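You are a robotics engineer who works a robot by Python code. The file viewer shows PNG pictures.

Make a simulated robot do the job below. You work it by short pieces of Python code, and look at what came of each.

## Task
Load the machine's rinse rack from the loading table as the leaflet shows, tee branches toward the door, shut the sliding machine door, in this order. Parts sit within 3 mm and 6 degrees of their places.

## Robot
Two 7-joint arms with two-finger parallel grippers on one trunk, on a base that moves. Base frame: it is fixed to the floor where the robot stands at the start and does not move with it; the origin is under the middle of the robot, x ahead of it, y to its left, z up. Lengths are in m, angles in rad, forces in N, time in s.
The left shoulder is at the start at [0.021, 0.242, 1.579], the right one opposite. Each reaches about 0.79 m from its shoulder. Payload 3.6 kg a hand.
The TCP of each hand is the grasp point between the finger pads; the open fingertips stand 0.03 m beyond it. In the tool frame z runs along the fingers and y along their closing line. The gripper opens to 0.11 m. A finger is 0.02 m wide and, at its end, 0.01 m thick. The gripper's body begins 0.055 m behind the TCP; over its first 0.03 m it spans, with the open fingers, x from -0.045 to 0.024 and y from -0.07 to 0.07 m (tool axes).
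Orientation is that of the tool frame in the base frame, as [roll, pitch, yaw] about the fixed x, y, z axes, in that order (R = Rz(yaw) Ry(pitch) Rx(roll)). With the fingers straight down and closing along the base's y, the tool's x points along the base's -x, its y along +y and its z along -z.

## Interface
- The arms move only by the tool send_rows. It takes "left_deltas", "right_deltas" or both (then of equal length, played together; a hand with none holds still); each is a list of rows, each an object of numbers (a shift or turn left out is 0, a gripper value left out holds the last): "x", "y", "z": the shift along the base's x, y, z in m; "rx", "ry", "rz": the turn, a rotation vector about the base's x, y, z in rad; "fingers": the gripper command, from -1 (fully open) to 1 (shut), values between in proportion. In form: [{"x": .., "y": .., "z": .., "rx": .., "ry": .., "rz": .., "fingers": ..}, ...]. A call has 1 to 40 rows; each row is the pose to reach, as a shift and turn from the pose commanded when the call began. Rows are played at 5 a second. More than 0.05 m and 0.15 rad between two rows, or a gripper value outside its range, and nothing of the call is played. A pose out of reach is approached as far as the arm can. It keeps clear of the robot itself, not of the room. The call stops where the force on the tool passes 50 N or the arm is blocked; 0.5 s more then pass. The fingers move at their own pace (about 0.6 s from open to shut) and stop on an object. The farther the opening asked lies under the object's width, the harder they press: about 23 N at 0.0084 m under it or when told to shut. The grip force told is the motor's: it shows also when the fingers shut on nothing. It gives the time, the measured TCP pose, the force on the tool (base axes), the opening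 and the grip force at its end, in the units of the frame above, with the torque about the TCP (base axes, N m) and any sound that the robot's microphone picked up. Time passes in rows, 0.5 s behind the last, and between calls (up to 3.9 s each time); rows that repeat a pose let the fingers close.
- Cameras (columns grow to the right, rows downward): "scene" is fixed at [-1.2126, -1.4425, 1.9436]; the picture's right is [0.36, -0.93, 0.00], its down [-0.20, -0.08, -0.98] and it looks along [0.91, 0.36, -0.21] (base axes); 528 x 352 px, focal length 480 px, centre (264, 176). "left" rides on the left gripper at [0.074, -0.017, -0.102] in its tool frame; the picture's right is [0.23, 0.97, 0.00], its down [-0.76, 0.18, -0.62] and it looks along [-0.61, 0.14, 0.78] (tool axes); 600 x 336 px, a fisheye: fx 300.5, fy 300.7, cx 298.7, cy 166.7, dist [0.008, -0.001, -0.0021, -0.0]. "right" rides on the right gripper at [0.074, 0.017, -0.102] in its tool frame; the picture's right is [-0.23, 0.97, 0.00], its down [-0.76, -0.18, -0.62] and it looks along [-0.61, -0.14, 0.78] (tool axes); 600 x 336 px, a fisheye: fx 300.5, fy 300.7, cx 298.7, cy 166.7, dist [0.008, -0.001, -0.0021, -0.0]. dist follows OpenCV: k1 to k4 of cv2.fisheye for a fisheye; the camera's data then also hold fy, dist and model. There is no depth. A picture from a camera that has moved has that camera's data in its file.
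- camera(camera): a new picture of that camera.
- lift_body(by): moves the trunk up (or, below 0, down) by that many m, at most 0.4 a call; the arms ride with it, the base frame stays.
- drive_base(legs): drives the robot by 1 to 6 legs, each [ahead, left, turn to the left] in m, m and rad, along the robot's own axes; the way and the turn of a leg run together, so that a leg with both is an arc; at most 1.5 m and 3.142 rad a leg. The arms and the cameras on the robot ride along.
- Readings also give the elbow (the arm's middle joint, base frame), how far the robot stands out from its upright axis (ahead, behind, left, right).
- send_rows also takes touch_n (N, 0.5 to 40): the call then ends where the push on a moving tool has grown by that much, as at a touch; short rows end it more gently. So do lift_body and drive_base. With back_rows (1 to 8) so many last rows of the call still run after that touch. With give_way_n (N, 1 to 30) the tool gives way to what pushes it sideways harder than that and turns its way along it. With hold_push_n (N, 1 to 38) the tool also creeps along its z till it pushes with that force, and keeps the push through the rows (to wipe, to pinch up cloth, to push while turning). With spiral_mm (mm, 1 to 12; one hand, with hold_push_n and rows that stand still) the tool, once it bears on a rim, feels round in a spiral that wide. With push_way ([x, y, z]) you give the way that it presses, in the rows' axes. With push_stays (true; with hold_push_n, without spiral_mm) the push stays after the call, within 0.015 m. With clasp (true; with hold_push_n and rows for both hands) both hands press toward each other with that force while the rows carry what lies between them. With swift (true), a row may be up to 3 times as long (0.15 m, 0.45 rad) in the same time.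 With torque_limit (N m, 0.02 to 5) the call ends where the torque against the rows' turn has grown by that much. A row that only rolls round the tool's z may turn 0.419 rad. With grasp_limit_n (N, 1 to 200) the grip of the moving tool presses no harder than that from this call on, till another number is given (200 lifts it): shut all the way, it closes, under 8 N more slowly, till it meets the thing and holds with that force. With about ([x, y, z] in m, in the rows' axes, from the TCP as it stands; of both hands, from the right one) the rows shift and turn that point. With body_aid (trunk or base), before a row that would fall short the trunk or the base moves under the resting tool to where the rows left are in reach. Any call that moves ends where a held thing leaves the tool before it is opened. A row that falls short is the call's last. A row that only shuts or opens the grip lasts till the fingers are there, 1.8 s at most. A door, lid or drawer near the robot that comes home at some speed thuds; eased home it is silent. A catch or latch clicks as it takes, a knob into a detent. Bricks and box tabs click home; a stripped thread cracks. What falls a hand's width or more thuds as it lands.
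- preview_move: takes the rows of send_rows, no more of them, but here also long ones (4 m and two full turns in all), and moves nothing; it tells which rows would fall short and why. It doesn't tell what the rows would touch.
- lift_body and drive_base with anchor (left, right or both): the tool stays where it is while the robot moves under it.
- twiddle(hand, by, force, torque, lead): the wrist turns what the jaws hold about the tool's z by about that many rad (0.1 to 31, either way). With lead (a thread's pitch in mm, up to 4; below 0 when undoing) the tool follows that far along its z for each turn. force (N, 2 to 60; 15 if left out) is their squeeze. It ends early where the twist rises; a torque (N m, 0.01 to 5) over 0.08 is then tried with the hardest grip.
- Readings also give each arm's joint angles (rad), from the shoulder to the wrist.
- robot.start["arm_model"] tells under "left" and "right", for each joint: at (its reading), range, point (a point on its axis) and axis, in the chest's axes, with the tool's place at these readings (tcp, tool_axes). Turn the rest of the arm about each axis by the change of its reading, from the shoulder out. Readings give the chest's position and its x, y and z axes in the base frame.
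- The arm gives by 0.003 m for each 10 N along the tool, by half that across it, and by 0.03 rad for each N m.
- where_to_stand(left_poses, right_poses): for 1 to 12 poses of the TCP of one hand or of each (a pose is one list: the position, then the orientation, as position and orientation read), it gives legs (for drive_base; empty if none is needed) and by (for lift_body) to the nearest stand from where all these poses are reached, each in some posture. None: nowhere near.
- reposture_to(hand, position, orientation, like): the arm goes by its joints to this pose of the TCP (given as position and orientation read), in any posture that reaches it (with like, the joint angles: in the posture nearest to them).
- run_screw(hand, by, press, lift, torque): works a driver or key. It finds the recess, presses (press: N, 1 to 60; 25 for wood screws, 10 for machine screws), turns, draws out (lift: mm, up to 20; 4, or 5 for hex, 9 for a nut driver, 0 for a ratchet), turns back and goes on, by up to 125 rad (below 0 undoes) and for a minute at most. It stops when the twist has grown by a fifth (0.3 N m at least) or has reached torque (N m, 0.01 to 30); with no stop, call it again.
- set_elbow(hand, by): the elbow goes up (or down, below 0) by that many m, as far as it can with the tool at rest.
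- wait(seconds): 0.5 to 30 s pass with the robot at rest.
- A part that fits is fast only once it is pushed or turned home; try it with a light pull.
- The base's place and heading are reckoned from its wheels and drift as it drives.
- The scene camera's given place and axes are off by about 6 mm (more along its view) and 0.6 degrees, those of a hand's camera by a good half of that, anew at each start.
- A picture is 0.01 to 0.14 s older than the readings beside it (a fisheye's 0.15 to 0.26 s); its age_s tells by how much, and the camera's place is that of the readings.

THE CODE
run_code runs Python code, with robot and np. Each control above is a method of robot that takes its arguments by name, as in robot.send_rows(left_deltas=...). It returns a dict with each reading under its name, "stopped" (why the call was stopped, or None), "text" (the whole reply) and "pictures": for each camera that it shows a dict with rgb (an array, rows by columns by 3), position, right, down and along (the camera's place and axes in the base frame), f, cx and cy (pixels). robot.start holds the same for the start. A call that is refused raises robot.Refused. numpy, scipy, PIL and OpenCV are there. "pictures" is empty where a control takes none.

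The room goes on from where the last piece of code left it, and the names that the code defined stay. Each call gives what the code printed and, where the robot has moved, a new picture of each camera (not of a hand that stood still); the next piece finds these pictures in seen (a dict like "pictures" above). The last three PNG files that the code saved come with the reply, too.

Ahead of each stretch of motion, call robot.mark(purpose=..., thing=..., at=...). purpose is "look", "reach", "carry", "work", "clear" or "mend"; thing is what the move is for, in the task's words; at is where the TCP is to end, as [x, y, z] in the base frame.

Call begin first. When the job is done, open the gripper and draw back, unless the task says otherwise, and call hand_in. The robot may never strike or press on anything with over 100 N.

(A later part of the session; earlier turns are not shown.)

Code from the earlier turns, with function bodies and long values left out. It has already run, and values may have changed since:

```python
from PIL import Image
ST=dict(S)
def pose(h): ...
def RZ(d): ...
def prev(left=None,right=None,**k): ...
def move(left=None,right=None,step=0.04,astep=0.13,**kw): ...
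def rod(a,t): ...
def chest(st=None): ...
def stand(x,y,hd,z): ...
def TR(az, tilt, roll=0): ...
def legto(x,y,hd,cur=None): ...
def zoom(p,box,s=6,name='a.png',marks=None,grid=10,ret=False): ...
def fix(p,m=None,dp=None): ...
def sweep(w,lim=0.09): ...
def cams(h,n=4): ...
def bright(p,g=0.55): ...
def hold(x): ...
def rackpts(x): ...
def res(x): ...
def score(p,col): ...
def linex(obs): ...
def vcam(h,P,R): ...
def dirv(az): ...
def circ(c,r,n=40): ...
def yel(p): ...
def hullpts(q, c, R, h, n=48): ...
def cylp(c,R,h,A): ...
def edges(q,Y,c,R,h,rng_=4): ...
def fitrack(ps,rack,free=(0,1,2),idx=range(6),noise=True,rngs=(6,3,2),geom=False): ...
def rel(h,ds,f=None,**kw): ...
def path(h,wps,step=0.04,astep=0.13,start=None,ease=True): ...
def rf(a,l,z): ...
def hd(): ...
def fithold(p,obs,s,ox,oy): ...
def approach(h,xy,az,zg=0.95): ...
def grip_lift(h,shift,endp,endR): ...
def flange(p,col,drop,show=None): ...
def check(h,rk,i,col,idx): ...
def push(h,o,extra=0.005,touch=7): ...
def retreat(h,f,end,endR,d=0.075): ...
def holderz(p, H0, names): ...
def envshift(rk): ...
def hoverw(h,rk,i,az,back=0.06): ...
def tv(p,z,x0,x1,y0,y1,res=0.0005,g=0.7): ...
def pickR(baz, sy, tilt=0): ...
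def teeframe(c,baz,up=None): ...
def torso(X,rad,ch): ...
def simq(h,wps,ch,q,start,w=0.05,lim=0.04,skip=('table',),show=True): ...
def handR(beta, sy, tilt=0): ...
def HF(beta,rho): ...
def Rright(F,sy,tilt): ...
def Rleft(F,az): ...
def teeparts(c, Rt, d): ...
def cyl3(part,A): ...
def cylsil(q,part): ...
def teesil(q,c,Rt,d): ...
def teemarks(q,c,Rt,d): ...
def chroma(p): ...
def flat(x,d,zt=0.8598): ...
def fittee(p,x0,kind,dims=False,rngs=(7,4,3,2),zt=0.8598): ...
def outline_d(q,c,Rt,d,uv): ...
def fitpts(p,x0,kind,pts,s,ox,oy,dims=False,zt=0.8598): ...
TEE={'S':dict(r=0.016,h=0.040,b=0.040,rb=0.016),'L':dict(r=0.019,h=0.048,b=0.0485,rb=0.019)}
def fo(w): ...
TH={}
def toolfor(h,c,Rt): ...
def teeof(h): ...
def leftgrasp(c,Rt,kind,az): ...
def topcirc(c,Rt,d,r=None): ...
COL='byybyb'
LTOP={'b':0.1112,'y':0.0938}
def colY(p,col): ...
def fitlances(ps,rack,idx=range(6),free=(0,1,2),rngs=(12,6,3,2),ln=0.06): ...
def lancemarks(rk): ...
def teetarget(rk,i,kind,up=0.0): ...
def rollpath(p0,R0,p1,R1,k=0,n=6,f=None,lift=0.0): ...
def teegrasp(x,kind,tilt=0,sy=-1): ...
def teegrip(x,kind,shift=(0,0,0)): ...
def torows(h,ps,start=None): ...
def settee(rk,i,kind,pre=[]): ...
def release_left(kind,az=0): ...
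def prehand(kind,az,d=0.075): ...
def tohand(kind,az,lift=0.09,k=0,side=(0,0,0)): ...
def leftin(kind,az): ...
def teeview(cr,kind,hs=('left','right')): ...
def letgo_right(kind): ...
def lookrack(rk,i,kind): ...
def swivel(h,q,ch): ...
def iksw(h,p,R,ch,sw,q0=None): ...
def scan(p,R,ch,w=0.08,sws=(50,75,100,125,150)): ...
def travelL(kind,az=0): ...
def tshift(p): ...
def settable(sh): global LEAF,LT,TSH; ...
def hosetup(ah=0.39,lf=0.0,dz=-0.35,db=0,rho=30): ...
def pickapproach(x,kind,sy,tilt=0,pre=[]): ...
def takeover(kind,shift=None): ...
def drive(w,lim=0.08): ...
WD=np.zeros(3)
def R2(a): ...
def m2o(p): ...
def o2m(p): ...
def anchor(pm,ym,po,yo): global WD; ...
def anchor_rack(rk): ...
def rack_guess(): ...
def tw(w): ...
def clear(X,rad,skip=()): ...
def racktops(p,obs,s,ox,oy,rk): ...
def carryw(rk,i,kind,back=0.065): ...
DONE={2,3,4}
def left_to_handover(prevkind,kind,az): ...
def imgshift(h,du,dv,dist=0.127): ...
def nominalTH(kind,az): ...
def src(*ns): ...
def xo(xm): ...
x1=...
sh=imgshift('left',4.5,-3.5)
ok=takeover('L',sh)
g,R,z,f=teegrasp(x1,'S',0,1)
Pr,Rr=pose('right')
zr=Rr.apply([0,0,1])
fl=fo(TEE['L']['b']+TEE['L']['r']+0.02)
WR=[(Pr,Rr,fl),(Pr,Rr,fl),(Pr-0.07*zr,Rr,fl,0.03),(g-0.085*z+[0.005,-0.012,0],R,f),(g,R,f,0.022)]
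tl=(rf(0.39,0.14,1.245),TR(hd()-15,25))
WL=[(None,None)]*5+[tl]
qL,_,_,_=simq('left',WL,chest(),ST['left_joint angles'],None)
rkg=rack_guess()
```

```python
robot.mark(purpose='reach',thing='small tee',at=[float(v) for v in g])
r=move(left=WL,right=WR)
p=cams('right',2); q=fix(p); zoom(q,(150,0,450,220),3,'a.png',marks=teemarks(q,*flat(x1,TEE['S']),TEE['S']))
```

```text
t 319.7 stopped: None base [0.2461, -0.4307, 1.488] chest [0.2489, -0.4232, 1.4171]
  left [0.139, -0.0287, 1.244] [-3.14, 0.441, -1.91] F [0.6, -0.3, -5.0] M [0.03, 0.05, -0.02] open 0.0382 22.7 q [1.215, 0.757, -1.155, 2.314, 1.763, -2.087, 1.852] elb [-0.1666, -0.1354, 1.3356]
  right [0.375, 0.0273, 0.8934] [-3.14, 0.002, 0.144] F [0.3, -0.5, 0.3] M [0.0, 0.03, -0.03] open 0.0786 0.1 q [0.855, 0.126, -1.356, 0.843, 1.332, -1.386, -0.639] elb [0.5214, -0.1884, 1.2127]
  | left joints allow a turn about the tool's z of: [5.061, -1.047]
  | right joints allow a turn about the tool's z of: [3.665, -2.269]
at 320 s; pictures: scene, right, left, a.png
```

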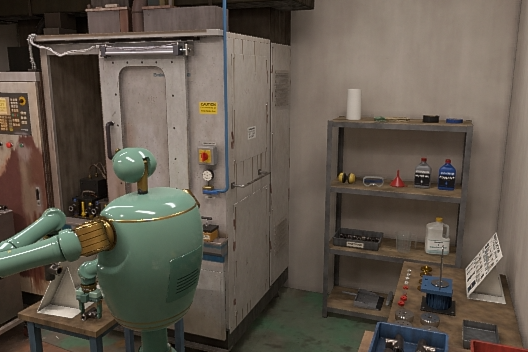

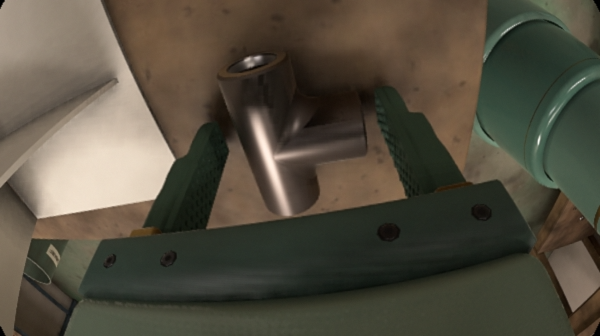

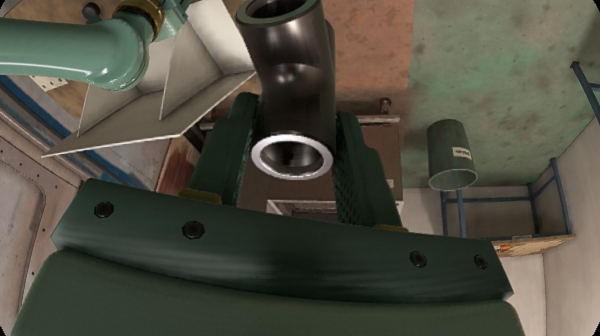

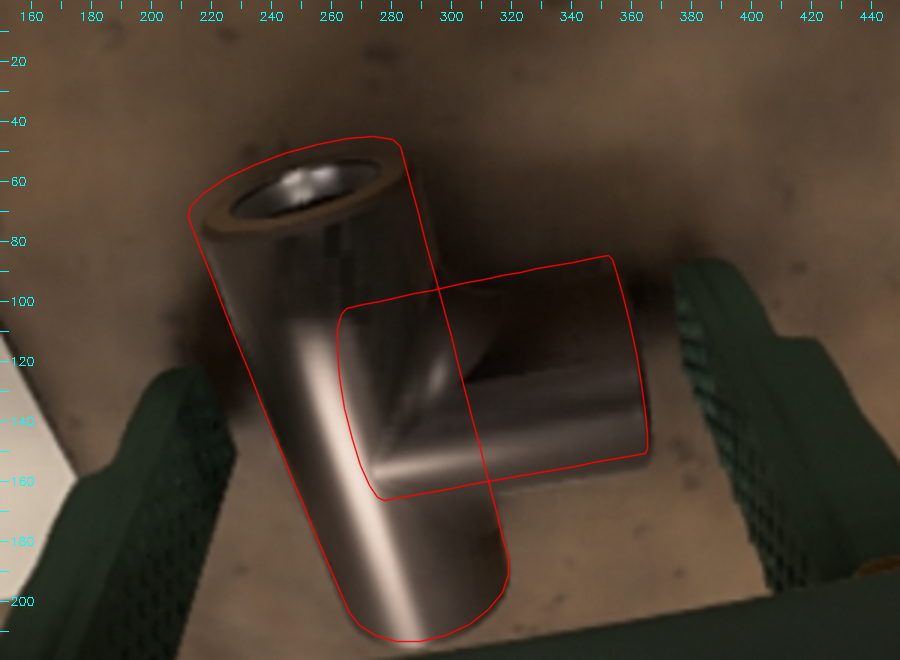

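```python
x1n,_=fitpts(p,(x1[0],x1[1],np.degrees(x1[2])),'S',[(300,161),(240,345),(320,555),(420,646),(511,570),(580,478),(645,390),(403,178),(203,232)],3,150,0)
sh=np.r_[x1n[:2]-x1[:2],0]; print(sh)
ok=teegrip(x1n,'S',sh); print(ok)
TH['right']=(np.array([0,-0.013,0.019]),TH['right'][1])
P,R=pose('right')
tr=(rf(0.36,-0.24,1.225),TR(hd()+60,0))
W=[(P+[0,0,0.02],R,None,0.01),(P+[0.003,-0.015,0.09],R),tr]
qR,_,_,_=simq('right',W,chest(),ST['right_joint angles'],None,w=0.06); r=prev(right=W)
keep=ST['right_joint angles']; ST['right_joint angles']=list(qR)
BACK=[(-0.07,-0.18,35),(-0.09,0.36,5),(0.18,0.76,-15),(0.55,0.77,-15)]
sweep(tw(BACK)); sweep(tw(BACK+[(0.815,0.74,-22)])); ST['right_joint angles']=keep
p=cams('right',2); q=fix(p); zoom(q,(150,0,450,220),3,'a.png',marks=teemarks(q,*teeof('right'),TEE['S']))
```

```text
S [  0.3734   0.0387 -81.9168] {'r': 0.0155, 'h': 0.0388, 'b': 0.0415, 'rb': 0.0155} [-0.   0.2 -1.2  0.8 -0.6 -0.6 -0.8  2.6  2.1]
[-0.002  -0.0004  0.    ]
t 320.8 stopped: None base [0.2461, -0.4307, 1.488] chest [0.249, -0.4233, 1.4171]
  right [0.3753, 0.0262, 0.8929] [-3.14, 0.002, 0.144] F [-0.3, -0.1, -0.8] M [0.03, -0.08, 0.0] open 0.0577 23.3 q [0.855, 0.119, -1.358, 0.834, 1.33, -1.386, -0.639] elb [0.5213, -0.1871, 1.2104]
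  | right joints allow a turn about the tool's z of: [3.665, -2.269]
tee in hand [-0.0001 -0.013   0.0176]
True
right n 15 err 0.0002 q [ 1.36  1.04 -1.31  2.18  2.21 -2.07  0.77] elb [ 0.75 -0.26  1.39] jm 3 0.33 q6max -1.41 {}
every row is in reach
{'R:leaf': (0.065, 25), 'B:leg1': (0.062, 0), 'B:leg2': (0.058, 0)}
{'L:handle': (0.074, 31), 'R:leaf': (0.065, 25), 'B:leg1': (0.062, 0), 'B:leg2': (0.058, 0)}
at 321 s; pictures: scene, right, a.png
```

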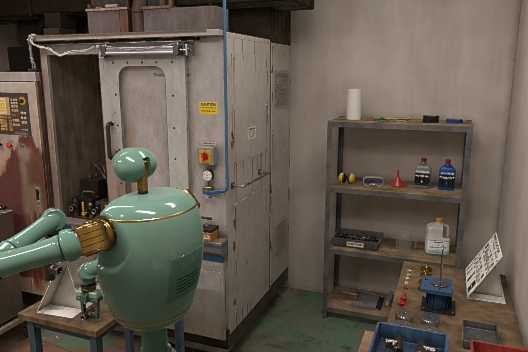

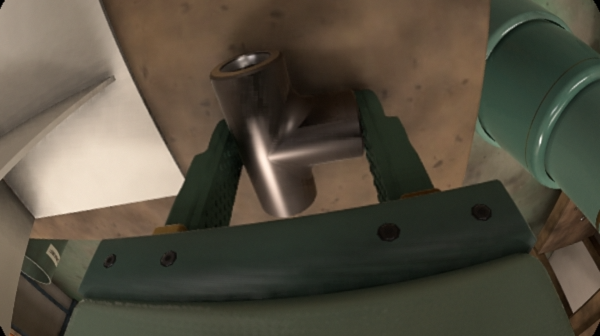

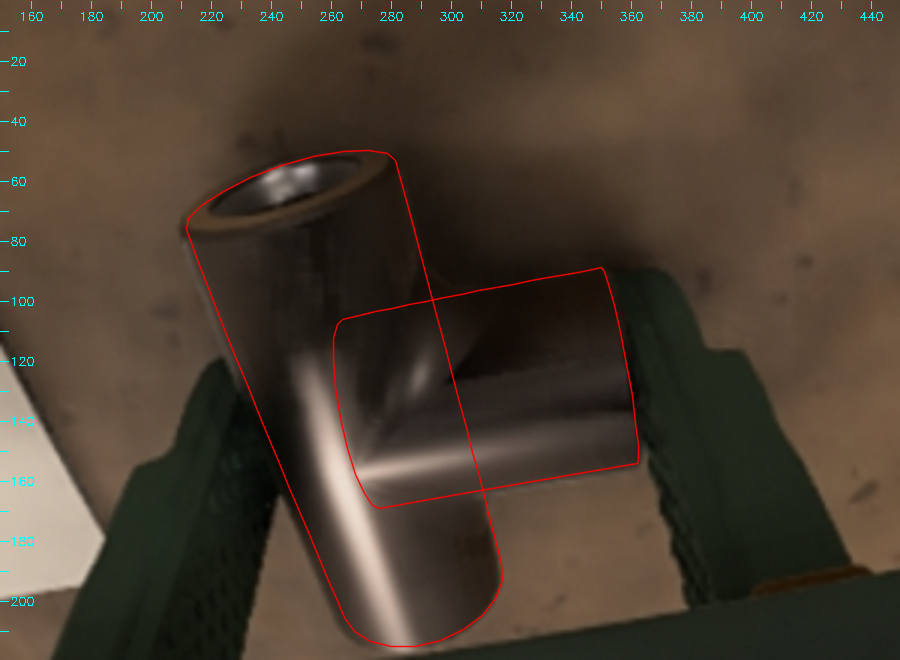

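```python
robot.mark(purpose='carry',thing='small tee',at=[float(v) for v in tr[0]])
r=move(right=W)
def sweeppts(w,X,rad):
    cur=list(ST['robot x, y, heading']); B0=rod(np.array([0,0,1.]),cur[2]); b0=np.r_[cur[:2],0]; best={}
    for x,y,h in w:
        v=legto(x,y,h,cur)
        for t in np.linspace(0,1,30):
            th=v[2]*t+1e-9;Vm=np.array([[np.sin(th),-(1-np.cos(th))],[1-np.cos(th),np.sin(th)]])/th
            q=np.array(cur[:2])+rod(np.array([0,0,1.]),cur[2])[:2,:2]@Vm@(np.array(v[:2])*t); B=rod(np.array([0,0,1.]),cur[2]+th)
            for k,d in clear((X-b0)@B0@B.T+np.r_[q,0],rad).items():
                if d[0]<best.get(k,(9,))[0]: best[k]=d
        cur=[x,y,np.radians(h)]
    return {k:v for k,v in best.items() if v[0]<0.12}
def teepts(h,kind):
    c,Rt=teeof(h); d=TEE[kind]; return c+Rt.apply([[0,0,-d['h']],[0,0,0],[0,0,d['h']],[d['b'],0,0]]),np.full(4,d['r'])
print(sweeppts(tw(BACK+[(0.815,0.74,-22)]),*teepts('left','L')),sweeppts(tw(BACK+[(0.815,0.74,-22)]),*teepts('right','S')))
sweep(tw(BACK+[(0.815,0.74,-22)]))
```

```text
t 324.3 stopped: None base [0.2461, -0.4307, 1.488] chest [0.2493, -0.4233, 1.4173]
  right [0.5152, -0.0922, 1.2253] [3.139, -0.003, -0.604] F [-0.1, 0.0, -2.7] M [0.01, 0.0, -0.02] open 0.0574 23.0 q [1.419, 0.997, -1.372, 2.169, 2.222, -2.058, 0.806] elb [0.75, -0.2541, 1.3902]
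  | right joints allow a turn about the tool's z of: [2.443, -4.363]
{'door': (0.103, 0)} {'leaf': (0.067, 2)}
{'L:handle': (0.074, 31), 'R:leaf': (0.067, 25), 'B:leg1': (0.062, 0), 'B:leg2': (0.058, 0)}
at 324 s; pictures: scene, right
```

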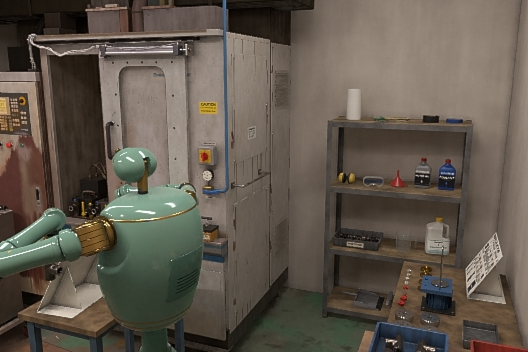

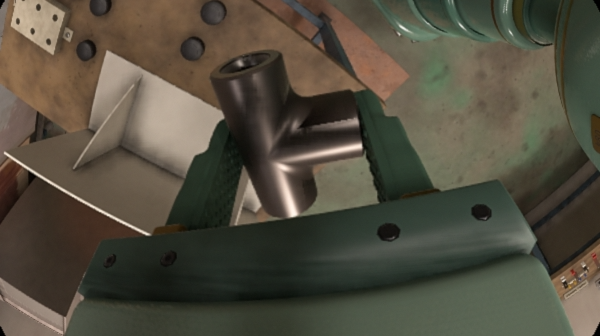

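```python
robot.mark(purpose='carry',thing='large tee',at=[float(v) for v in m2o([1.461,0.73,1.03])])
r=drive(tw(BACK))
p=cams('left',3); q=fix(p); rk=rack_guess()
zoom(bright(q,0.6),(0,0,600,336),2,'l.png',marks=lancemarks(rk))
pr=cams('right',2); qr=fix(pr)
Image.fromarray(tv(pr,0.877,0.55,1.15,-0.1,0.45,res=0.0008,g=0.9)).save('b.png')
```

```text
{'R:leaf': (0.067, 25), 'B:leg1': (0.062, 0), 'B:leg2': (0.058, 0)}
t 336.7 None [0.4965, 0.7984, -0.201]
at 337 s; pictures: scene, right, left, l.png, b.png
```

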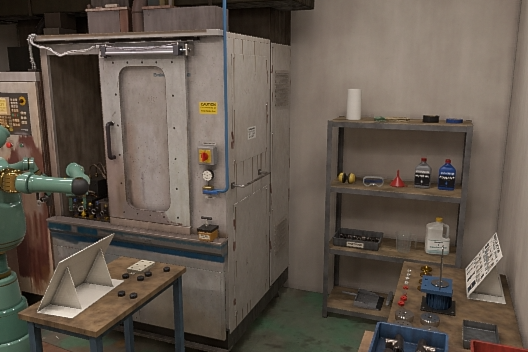

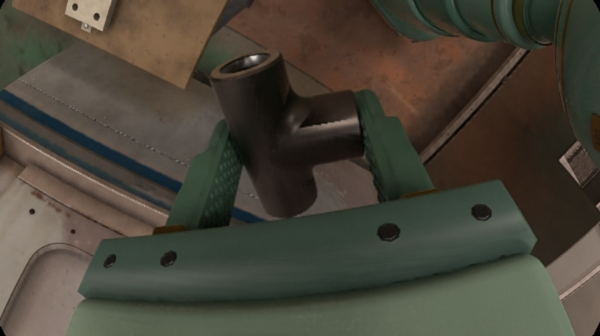

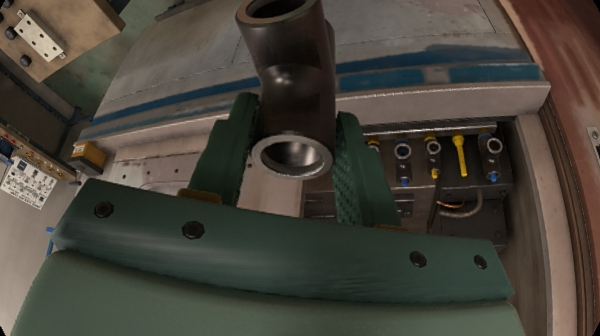

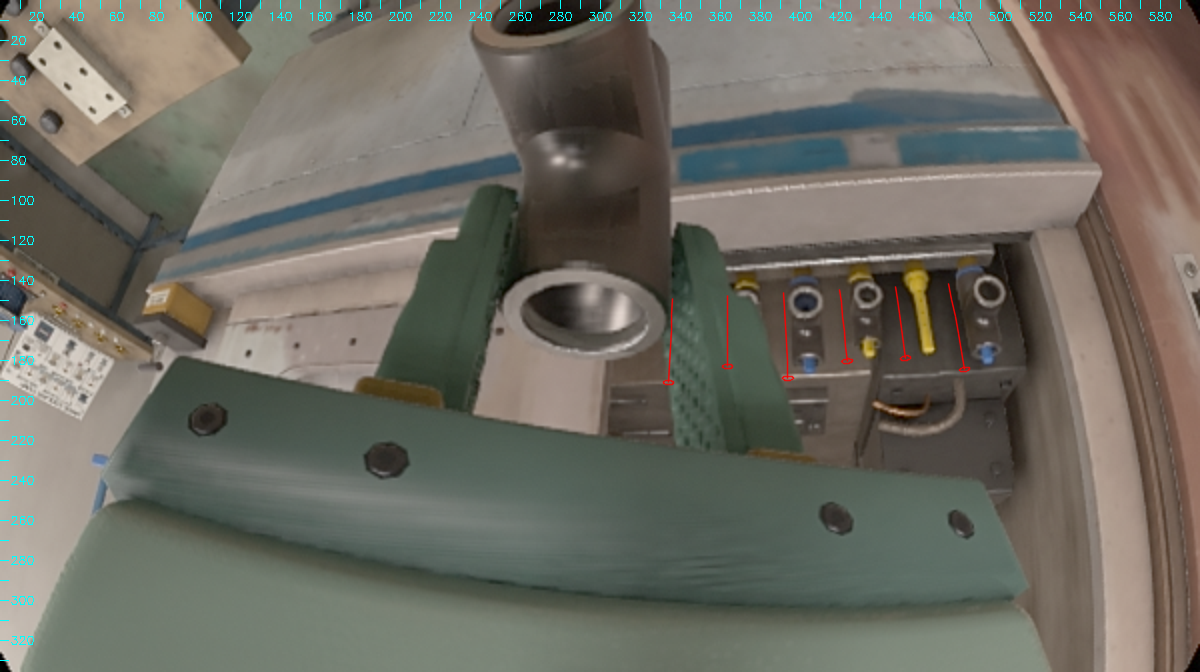

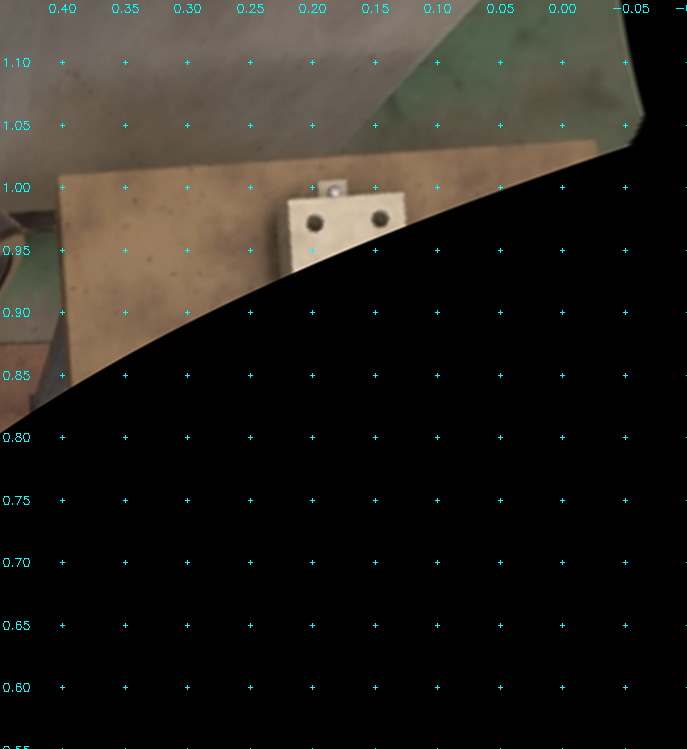

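```python
rk=racktops(p,{0:(988,360),1:(929,350),2:(869,353),3:(809,370)},2,0,0,rk)
rk=fitlances([p],rk,idx=[1]) if False else rk
anchor_rack(rk)
def teeon(rk,i):
    kind='L' if COL[i]==COL[0] else 'S'; return rackpts(rk)[i]+[0,0,0.005+TEE[kind]['h']],RZ(np.degrees(rk[2])+180),TEE[kind]
def rackmarks(q,rk):
    M=lancemarks(rk)
    for i in DONE:
        c,Rt,d=teeon(rk,i); M+=[topcirc(c,Rt,d), c+Rt.apply(np.c_[np.full(40,d['b']),d['r']*np.cos(np.linspace(0,2*np.pi,40)),d['r']*np.sin(np.linspace(0,2*np.pi,40))])]
    return M
zoom(bright(q,0.6),(350,110,530,210),7,'l.png',marks=rackmarks(q,rk))
sweep(tw([(0.82,0.735,-22)]))
```

```text
[1.4049 0.9829 0.0527] [ 0.   0.3 -0.2 -0.3  0.1 -0.2  0.1  0.2  0.1]
drift [-0.0144  0.0176  0.0447] robot on map [0.5453 0.7572] -14.1
{'L:handle': (0.067, 31)}
at 337 s; pictures: l.png
```

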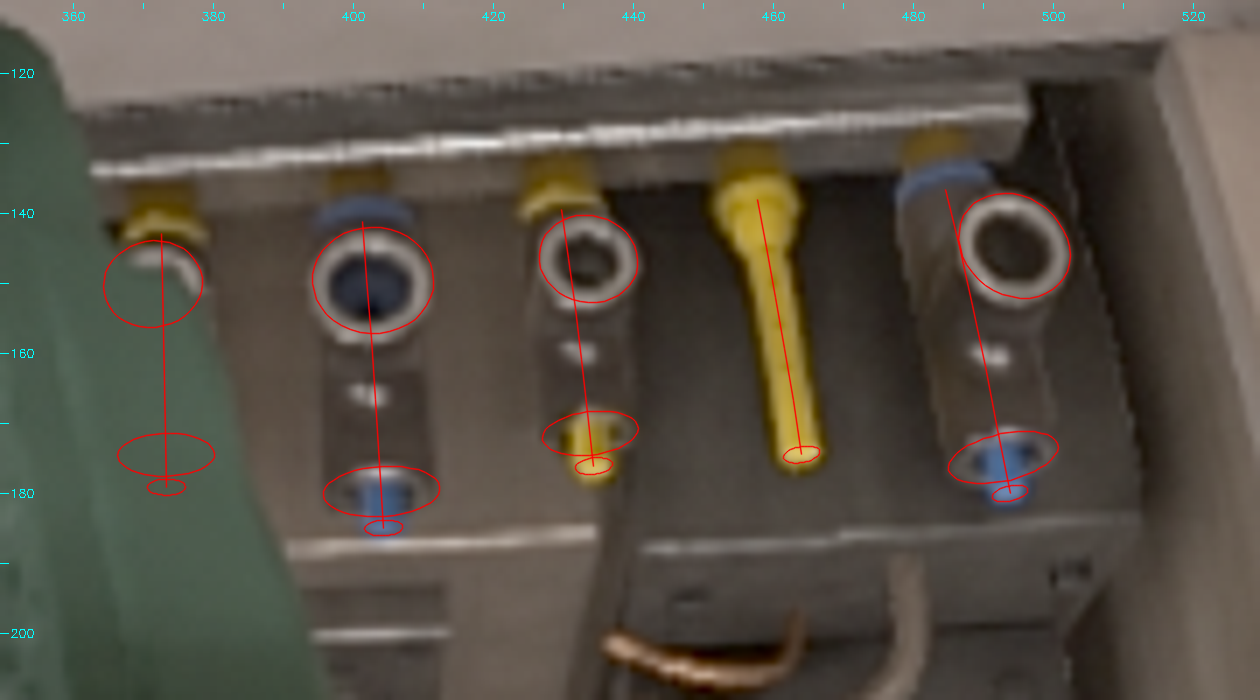

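```python
r=drive(tw([(0.815,0.74,-22)]))
p=cams('left',3); q=fix(p)
zoom(bright(q,0.6),(0,0,600,336),2,'l.png',marks=rackmarks(q,rk))
b=ST['robot x, y, heading']; print(o2m(b)[:2],np.degrees(b[2]-WD[2]))
```

```text
{'L:handle': (0.074, 31)}
t 340.3 None [0.7619, 0.7947, -0.33]
[0.8103 0.7417] -21.468923511527162
at 340 s; pictures: scene, right, left, l.png
```

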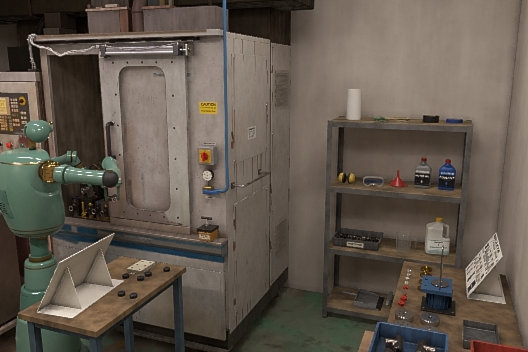

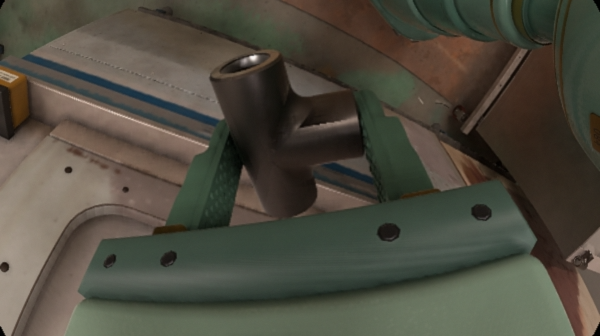

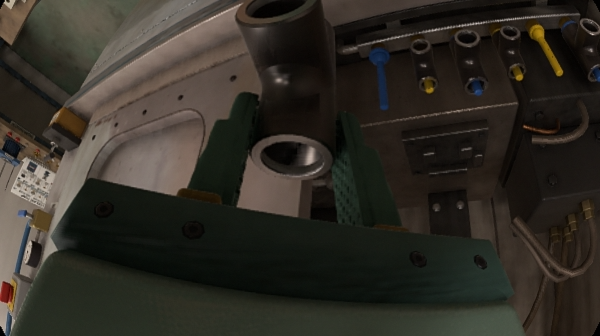

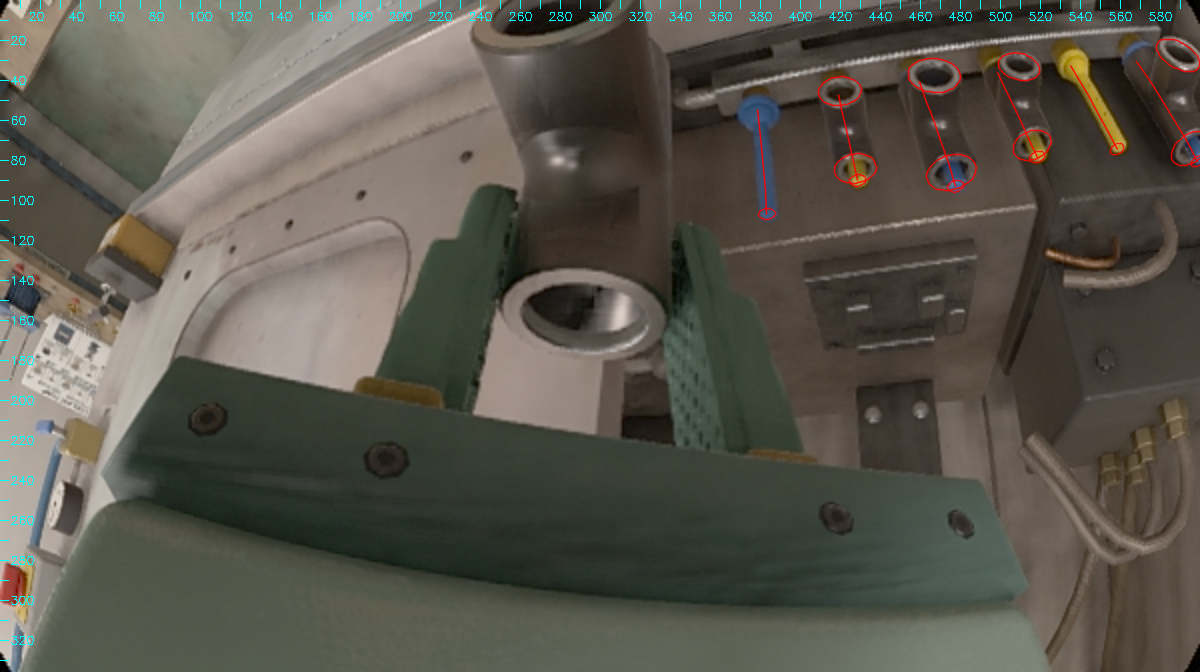

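```python
rk=fitlances([p],rk,idx=[1,5]); anchor_rack(rk)
W=carryw(rk,5,'L'); print([(o2m(w[0]).round(3)) for w in W])
pT,RT=teetarget(rk,5,'L',LTOP[COL[5]]+0.01); p0,_=teetarget(rk,5,'L',0)
simq('left',W,chest(),ST['left_joint angles'],None,w=0.04)
simq('left',W+[(pT,RT),(p0,RT)],chest(),ST['left_joint angles'],None,w=0.055); r=prev(W+[(pT,RT),(p0,RT)])
de=m2o([[1.345,0.662,z] for z in np.linspace(0.93,1.4,10)]); de2=m2o([[1.39,0.662,z] for z in np.linspace(0.93,1.4,10)])
zoom(bright(q,0.6),(200,0,600,336),3,'l.png',marks=rackmarks(q,rk)+[de,de2])
```

```text
lances [1.404  0.9844 0.0577 0.0681 0.9297] r 0.0074 n [ 0 38  0  0  0 39] mad 0.58
drift [-0.0104  0.0119  0.0497] robot on map [0.8102 0.7434] -21.8
[array([1.3  , 0.78 , 1.213]), array([1.395, 0.758, 1.151])]
left n 8 err 0.0002 q [ 1.01  0.69 -1.06  1.71  1.36 -1.76  1.41] elb [1.14 1.12 1.29] jm 3 0.25 q6max -1.76 {'door': (0.027, 29, 7)}
left n 14 err 0.0001 q [ 0.94  0.45 -1.09  1.14  1.08 -1.31  1.02] elb [1.14 1.05 1.25] jm 3 0.25 q6max -1.31 {'door': (0.015, 29, 6), 'fixture': (0.036, 21, 10)}
every row is in reach
at 340 s; pictures: scene, l.png
```

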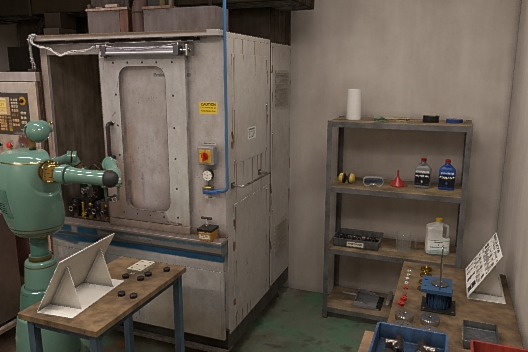

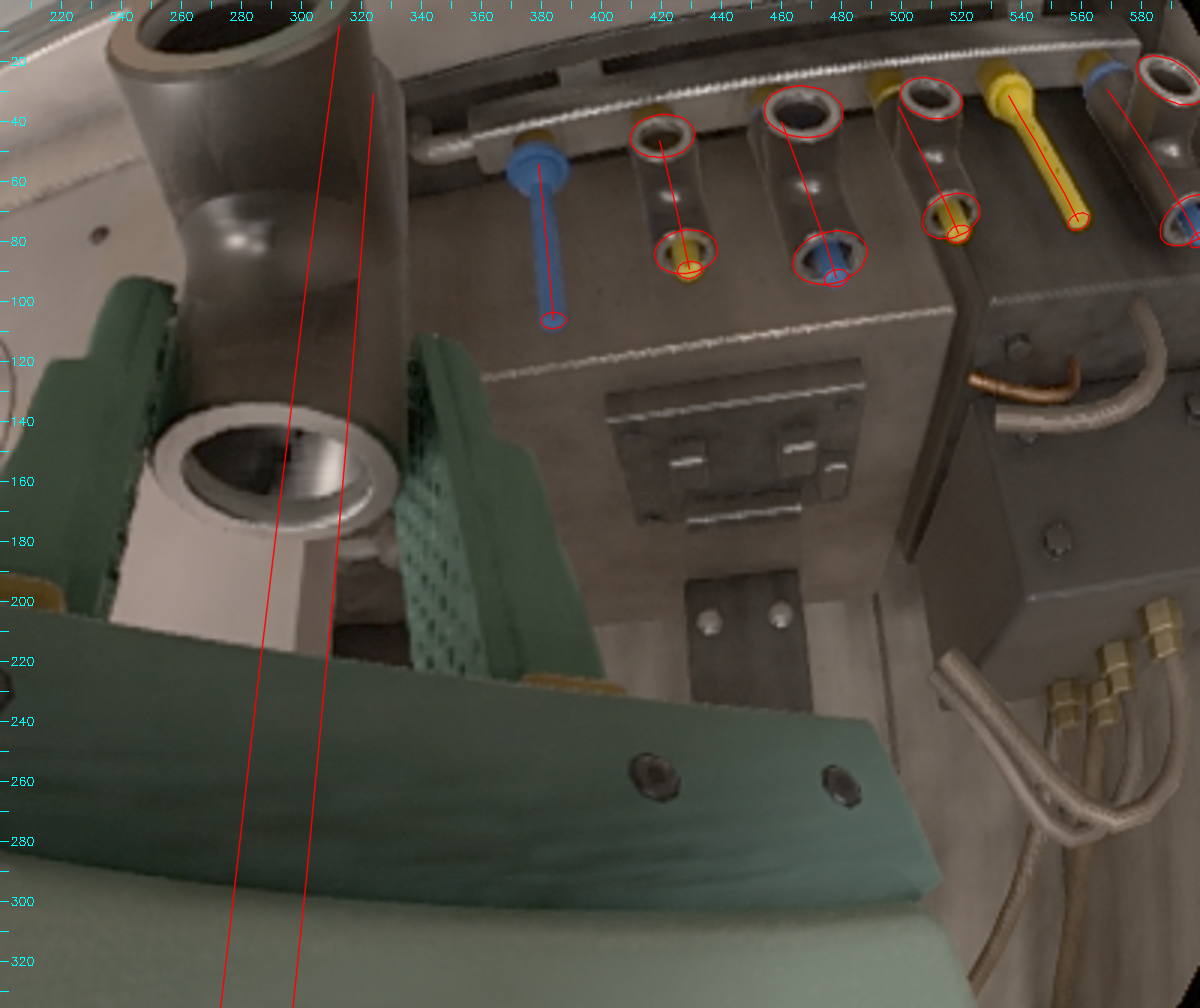

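```python
robot.mark(purpose='carry',thing='large tee',at=[float(v) for v in p0])
r=move(left=W)
p=cams('left',4); q=fix(p); c,Rt_=teeof('left'); d=TEE['L']
zoom(bright(q),(100,0,600,230),2,'l.png',marks=rackmarks(q,rk)+teemarks(q,c,Rt_,d)+[topcirc(c,Rt_,d,d['r']-0.0045)]+[de,de2])
zoom(bright(q),(100,0,600,230),2,'a.png')
```

```text
t 343.1 stopped: None base [0.7617, 0.7947, -0.33] chest [0.769, 0.7896, 1.4186]
  left [1.3469, 0.8377, 1.1489] [3.14, 0.436, 2.81] F [0.3, 0.8, -4.8] M [0.0, 0.01, 0.0] open 0.038 22.4 q [1.009, 0.719, -1.066, 1.695, 1.349, -1.702, 1.358] elb [1.1341, 1.1163, 1.2901]
  | left joints allow a turn about the tool's z of: [4.363, -2.443]
at 343 s; pictures: scene, left, l.png, a.png
```

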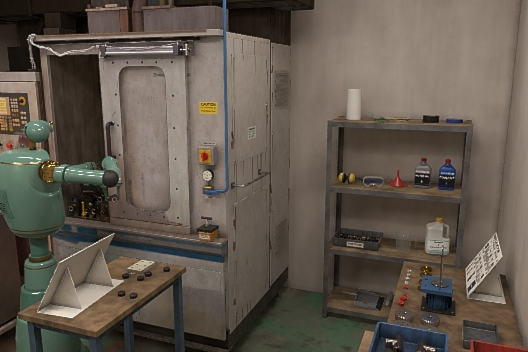

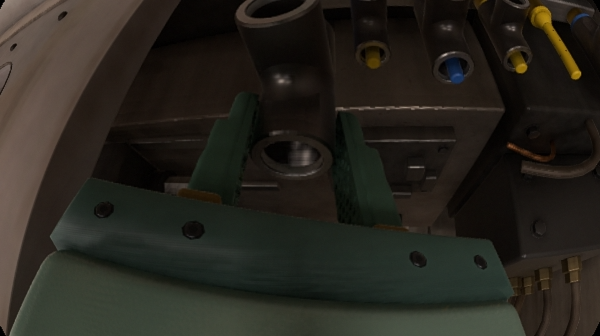

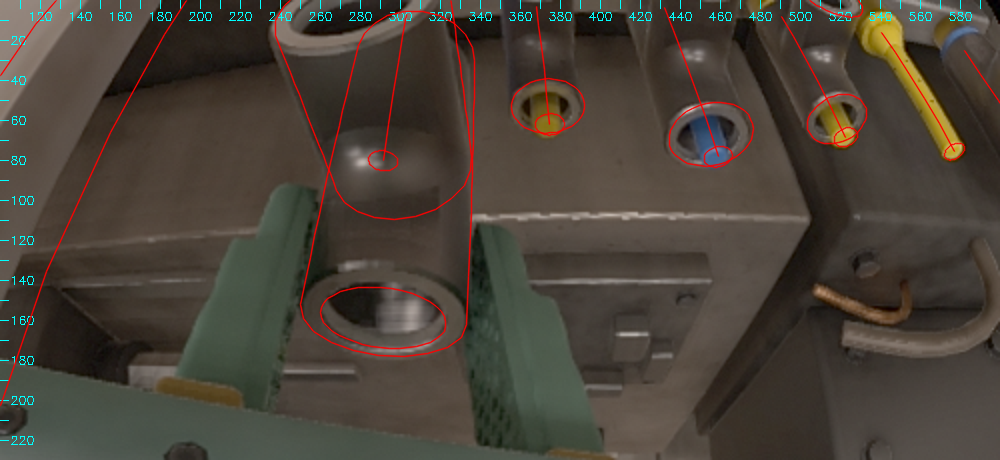

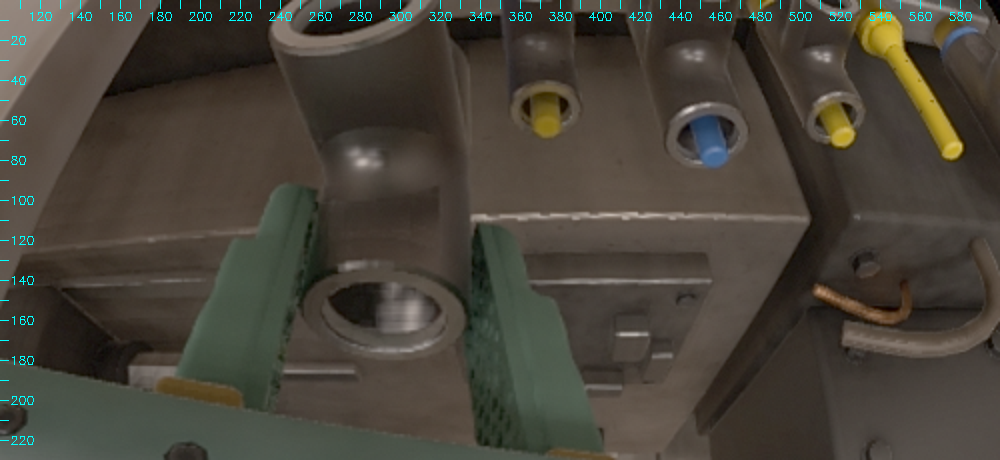

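```python
rk_=racktops(p,{4:(546,125),3:(713,156),2:(841,137),1:(952,151)},2,100,0,rk)
print(rackpts(rk_)[5]-rackpts(rk)[5])
rk2=rk.copy(); rk2[:2]+=0.7*(rackpts(rk_)[4]-rackpts(rk)[4])[:2]; rk=rk2
ok=settee(rk,5,'L'); print(ok)
p=cams('left',2); q=fix(p); zoom(bright(q),(100,0,500,230),3,'l.png',marks=lancemarks(rk))
```

```text
[1.4043 0.9826 0.0589] [-0.4 -0.1  0.2  0.4  0.5 -0.1 -0.2 -0.   0. ]
[ 0.0005 -0.0018  0.    ]
t 345.7 stopped: None base [0.7617, 0.7947, -0.33] chest [0.769, 0.7896, 1.4186]
  left [1.4054, 0.8172, 1.0468] [3.141, 0.432, 2.818] F [-0.8, 0.0, -5.2] M [0.01, 0.02, -0.04] open 0.038 22.9 q [0.953, 0.487, -1.08, 1.175, 1.122, -1.34, 1.023] elb [1.132, 1.0496, 1.2583]
  | left joints allow a turn about the tool's z of: [4.014, -2.793]
left to go [ 0.0018 -0.0013 -0.0165]
t 347.8 stopped: stopped in row 8 (left hand): the force on the tool changed by as much as was asked; the commanded pose now lies on the row's line, as far along as the tool got base [0.7617, 0.7947, -0.33] chest [0.7688, 0.79, 1.4185]
  left [1.4055, 0.8161, 1.0341] [3.131, 0.432, 2.818] F [0.1, 2.4, -5.3] M [0.19, -0.01, -0.02] open 0.038 22.6 q [0.941, 0.464, -1.084, 1.126, 1.094, -1.304, 1.002] elb [1.1296, 1.0456, 1.2526]
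  | left joints allow a turn about the tool's z of: [4.014, -2.793]
  | stopped in row 8 (left hand): the force on the tool changed by as much as was asked; the commanded pose now lies on the row's line, as far along as the tool got
seat error [-0.0017  0.0002  0.0038]
True
at 348 s; pictures: scene, left, l.png
```

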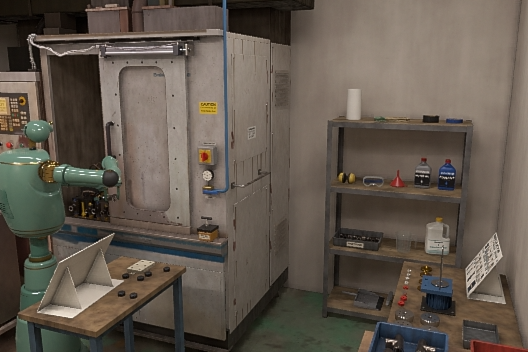

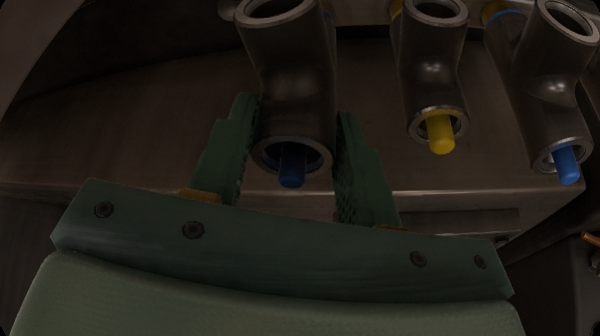

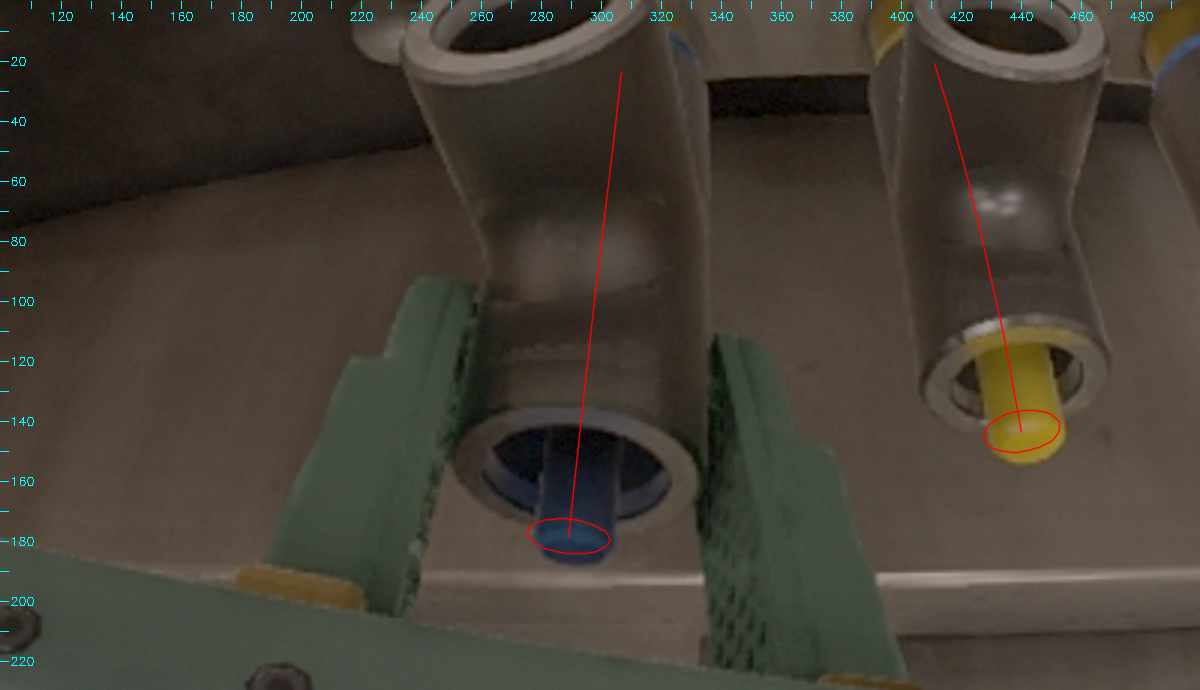

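```python
DONE.add(5)
Hc,F,Rt=hosetup(); pH,RH=toolfor('right',Hc,Rt); P,R=pose('right')
WR,roll=rollpath(P,R,pH,RH,0,n=4); print(np.degrees(roll))
simq('right',WR,chest(),ST['right_joint angles'],None,w=0.06)
g,Rg,a=leftgrasp(Hc,Rt,'S',0); f=fo(2*TEE['S']['r']+0.018)
WL=release_left('L')+[(m2o([1.33,0.775,1.15]),TR(-18+np.degrees(WD[2]),25),f),(g+0.07*a,Rg,f),(g,Rg,f,0.018)]
simq('left',WL,chest(),ST['left_joint angles'],None); r=prev(WL,WR)
print(len(path('left',WL)),len(path('right',WR)))
```

```text
-30.02541070572368
right n 14 err 0.0002 q [ 0.53  0.61 -0.96  1.76  1.86 -0.98 -0.77] elb [0.8  0.37 1.19] jm 3 0.34 q6max -0.98 {}
left n 20 err 0.0003 q [ 0.65  0.48 -1.12  2.11  0.95 -1.53  1.87] elb [1.08 1.08 1.19] jm 3 0.26 q6max -1.34 {'door': (0.011, 29, 4), 'fixture': (0.038, 21, 0)}
every row is in reach
20 14
at 348 s; pictures: scene
```

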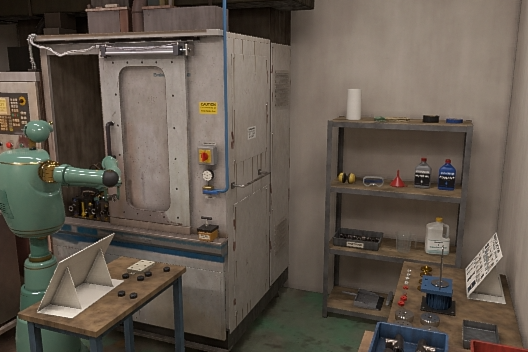

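```python
WL=release_left('L')+[(m2o([1.33,0.79,1.15]),TR(-18+np.degrees(WD[2]),25),f),(g+0.07*a,Rg,f),(g,Rg,f,0.018)]
robot.mark(purpose='reach',thing='small tee',at=[float(v) for v in g])
r=move(left=WL,right=WR)
ps=teeview(teeof('right'),'S')
```

```text
t 352.9 stopped: None base [0.7617, 0.7947, -0.33] chest [0.7683, 0.7889, 1.42]
  left [1.1339, 0.6905, 1.1059] [-2.559, 0.377, 3.044] F [-0.3, 0.1, 0.9] M [-0.01, 0.01, 0.02] open 0.0488 0.0 q [0.628, 0.525, -1.098, 2.11, 0.939, -1.459, 1.819] elb [1.0689, 1.0798, 1.1912]
  right [1.1131, 0.6576, 1.0748] [3.141, 1.053, -1.91] F [0.1, 0.6, -3.6] M [-0.04, 0.05, 0.02] open 0.0574 22.7 q [0.541, 0.571, -0.984, 1.733, 1.822, -0.967, -0.75] elb [0.8023, 0.368, 1.186]
  | left joints allow a turn about the tool's z of: [6.109, -1.745]
  | right joints allow a turn about the tool's z of: [4.538, -2.269]
at 353 s; pictures: scene, right, left, a.png
```

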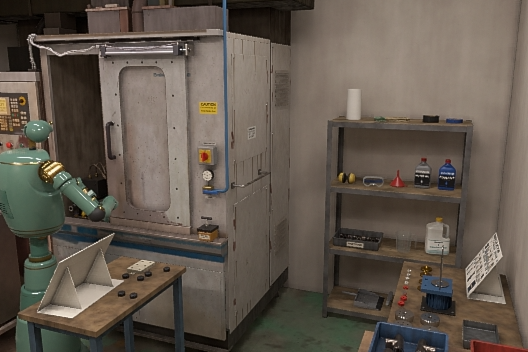

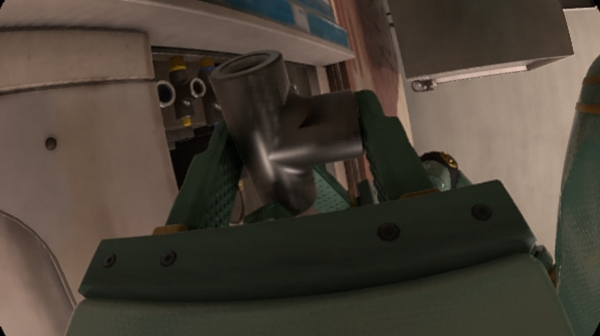

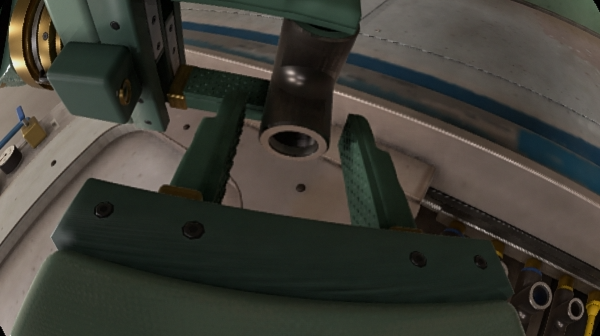

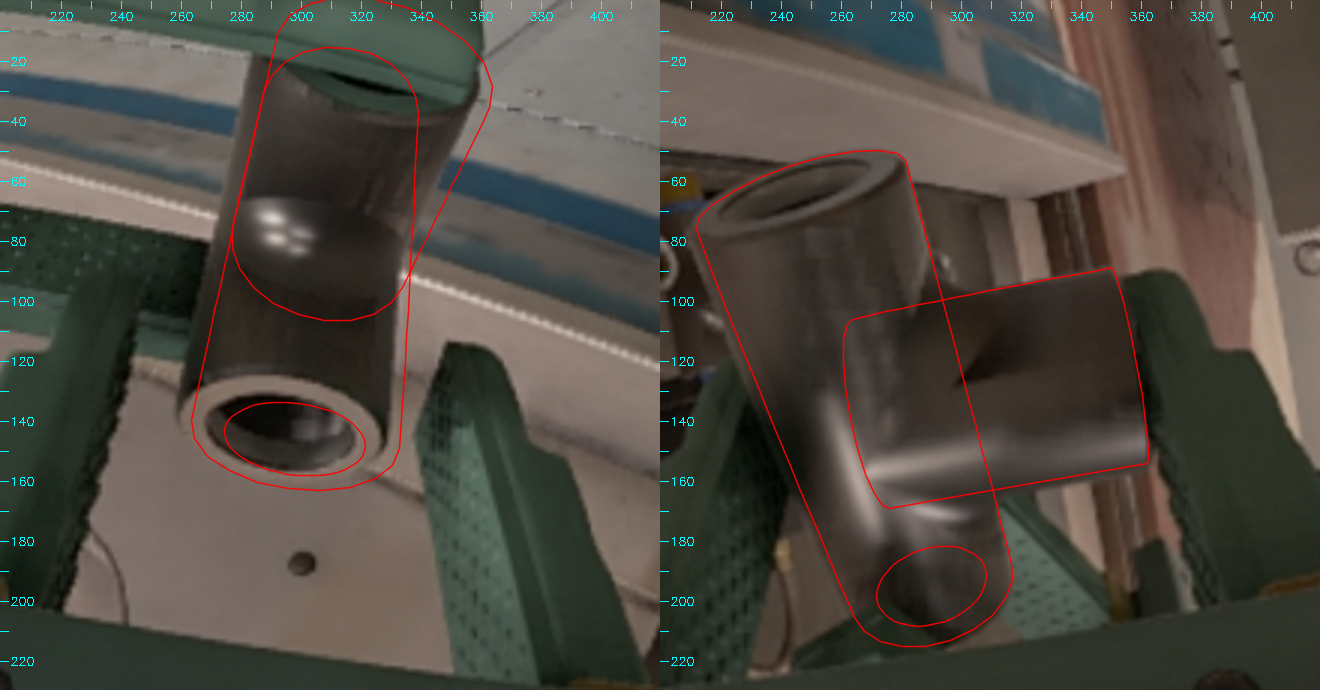

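```python
sh=imgshift('left',-0.5,-4.0); print(sh)
ok=takeover('S',sh); print(ok, nominalTH('S',0))
ps=teeview(teeof('left'),'S')
```

```text
[ 0.0012 -0.0005  0.0011]
t 354.5 stopped: None base [0.7617, 0.7947, -0.33] chest [0.7683, 0.7888, 1.42]
  left [1.134, 0.6882, 1.1056] [-2.57, 0.378, 3.042] F [1.2, 2.6, 0.8] M [0.26, -0.08, 0.07] open 0.0315 22.9 q [0.63, 0.518, -1.101, 2.107, 0.939, -1.471, 1.826] elb [1.074, 1.0817, 1.1953]
  | left joints allow a turn about the tool's z of: [6.109, -1.745]
lateral 0.002805494336997584
[ 0.017  -0.0003  0.0414] [175.3694   0.5951 -39.6208]
True [ 0.0145 -0.0003  0.0429]
at 355 s; pictures: scene, left, a.png
```

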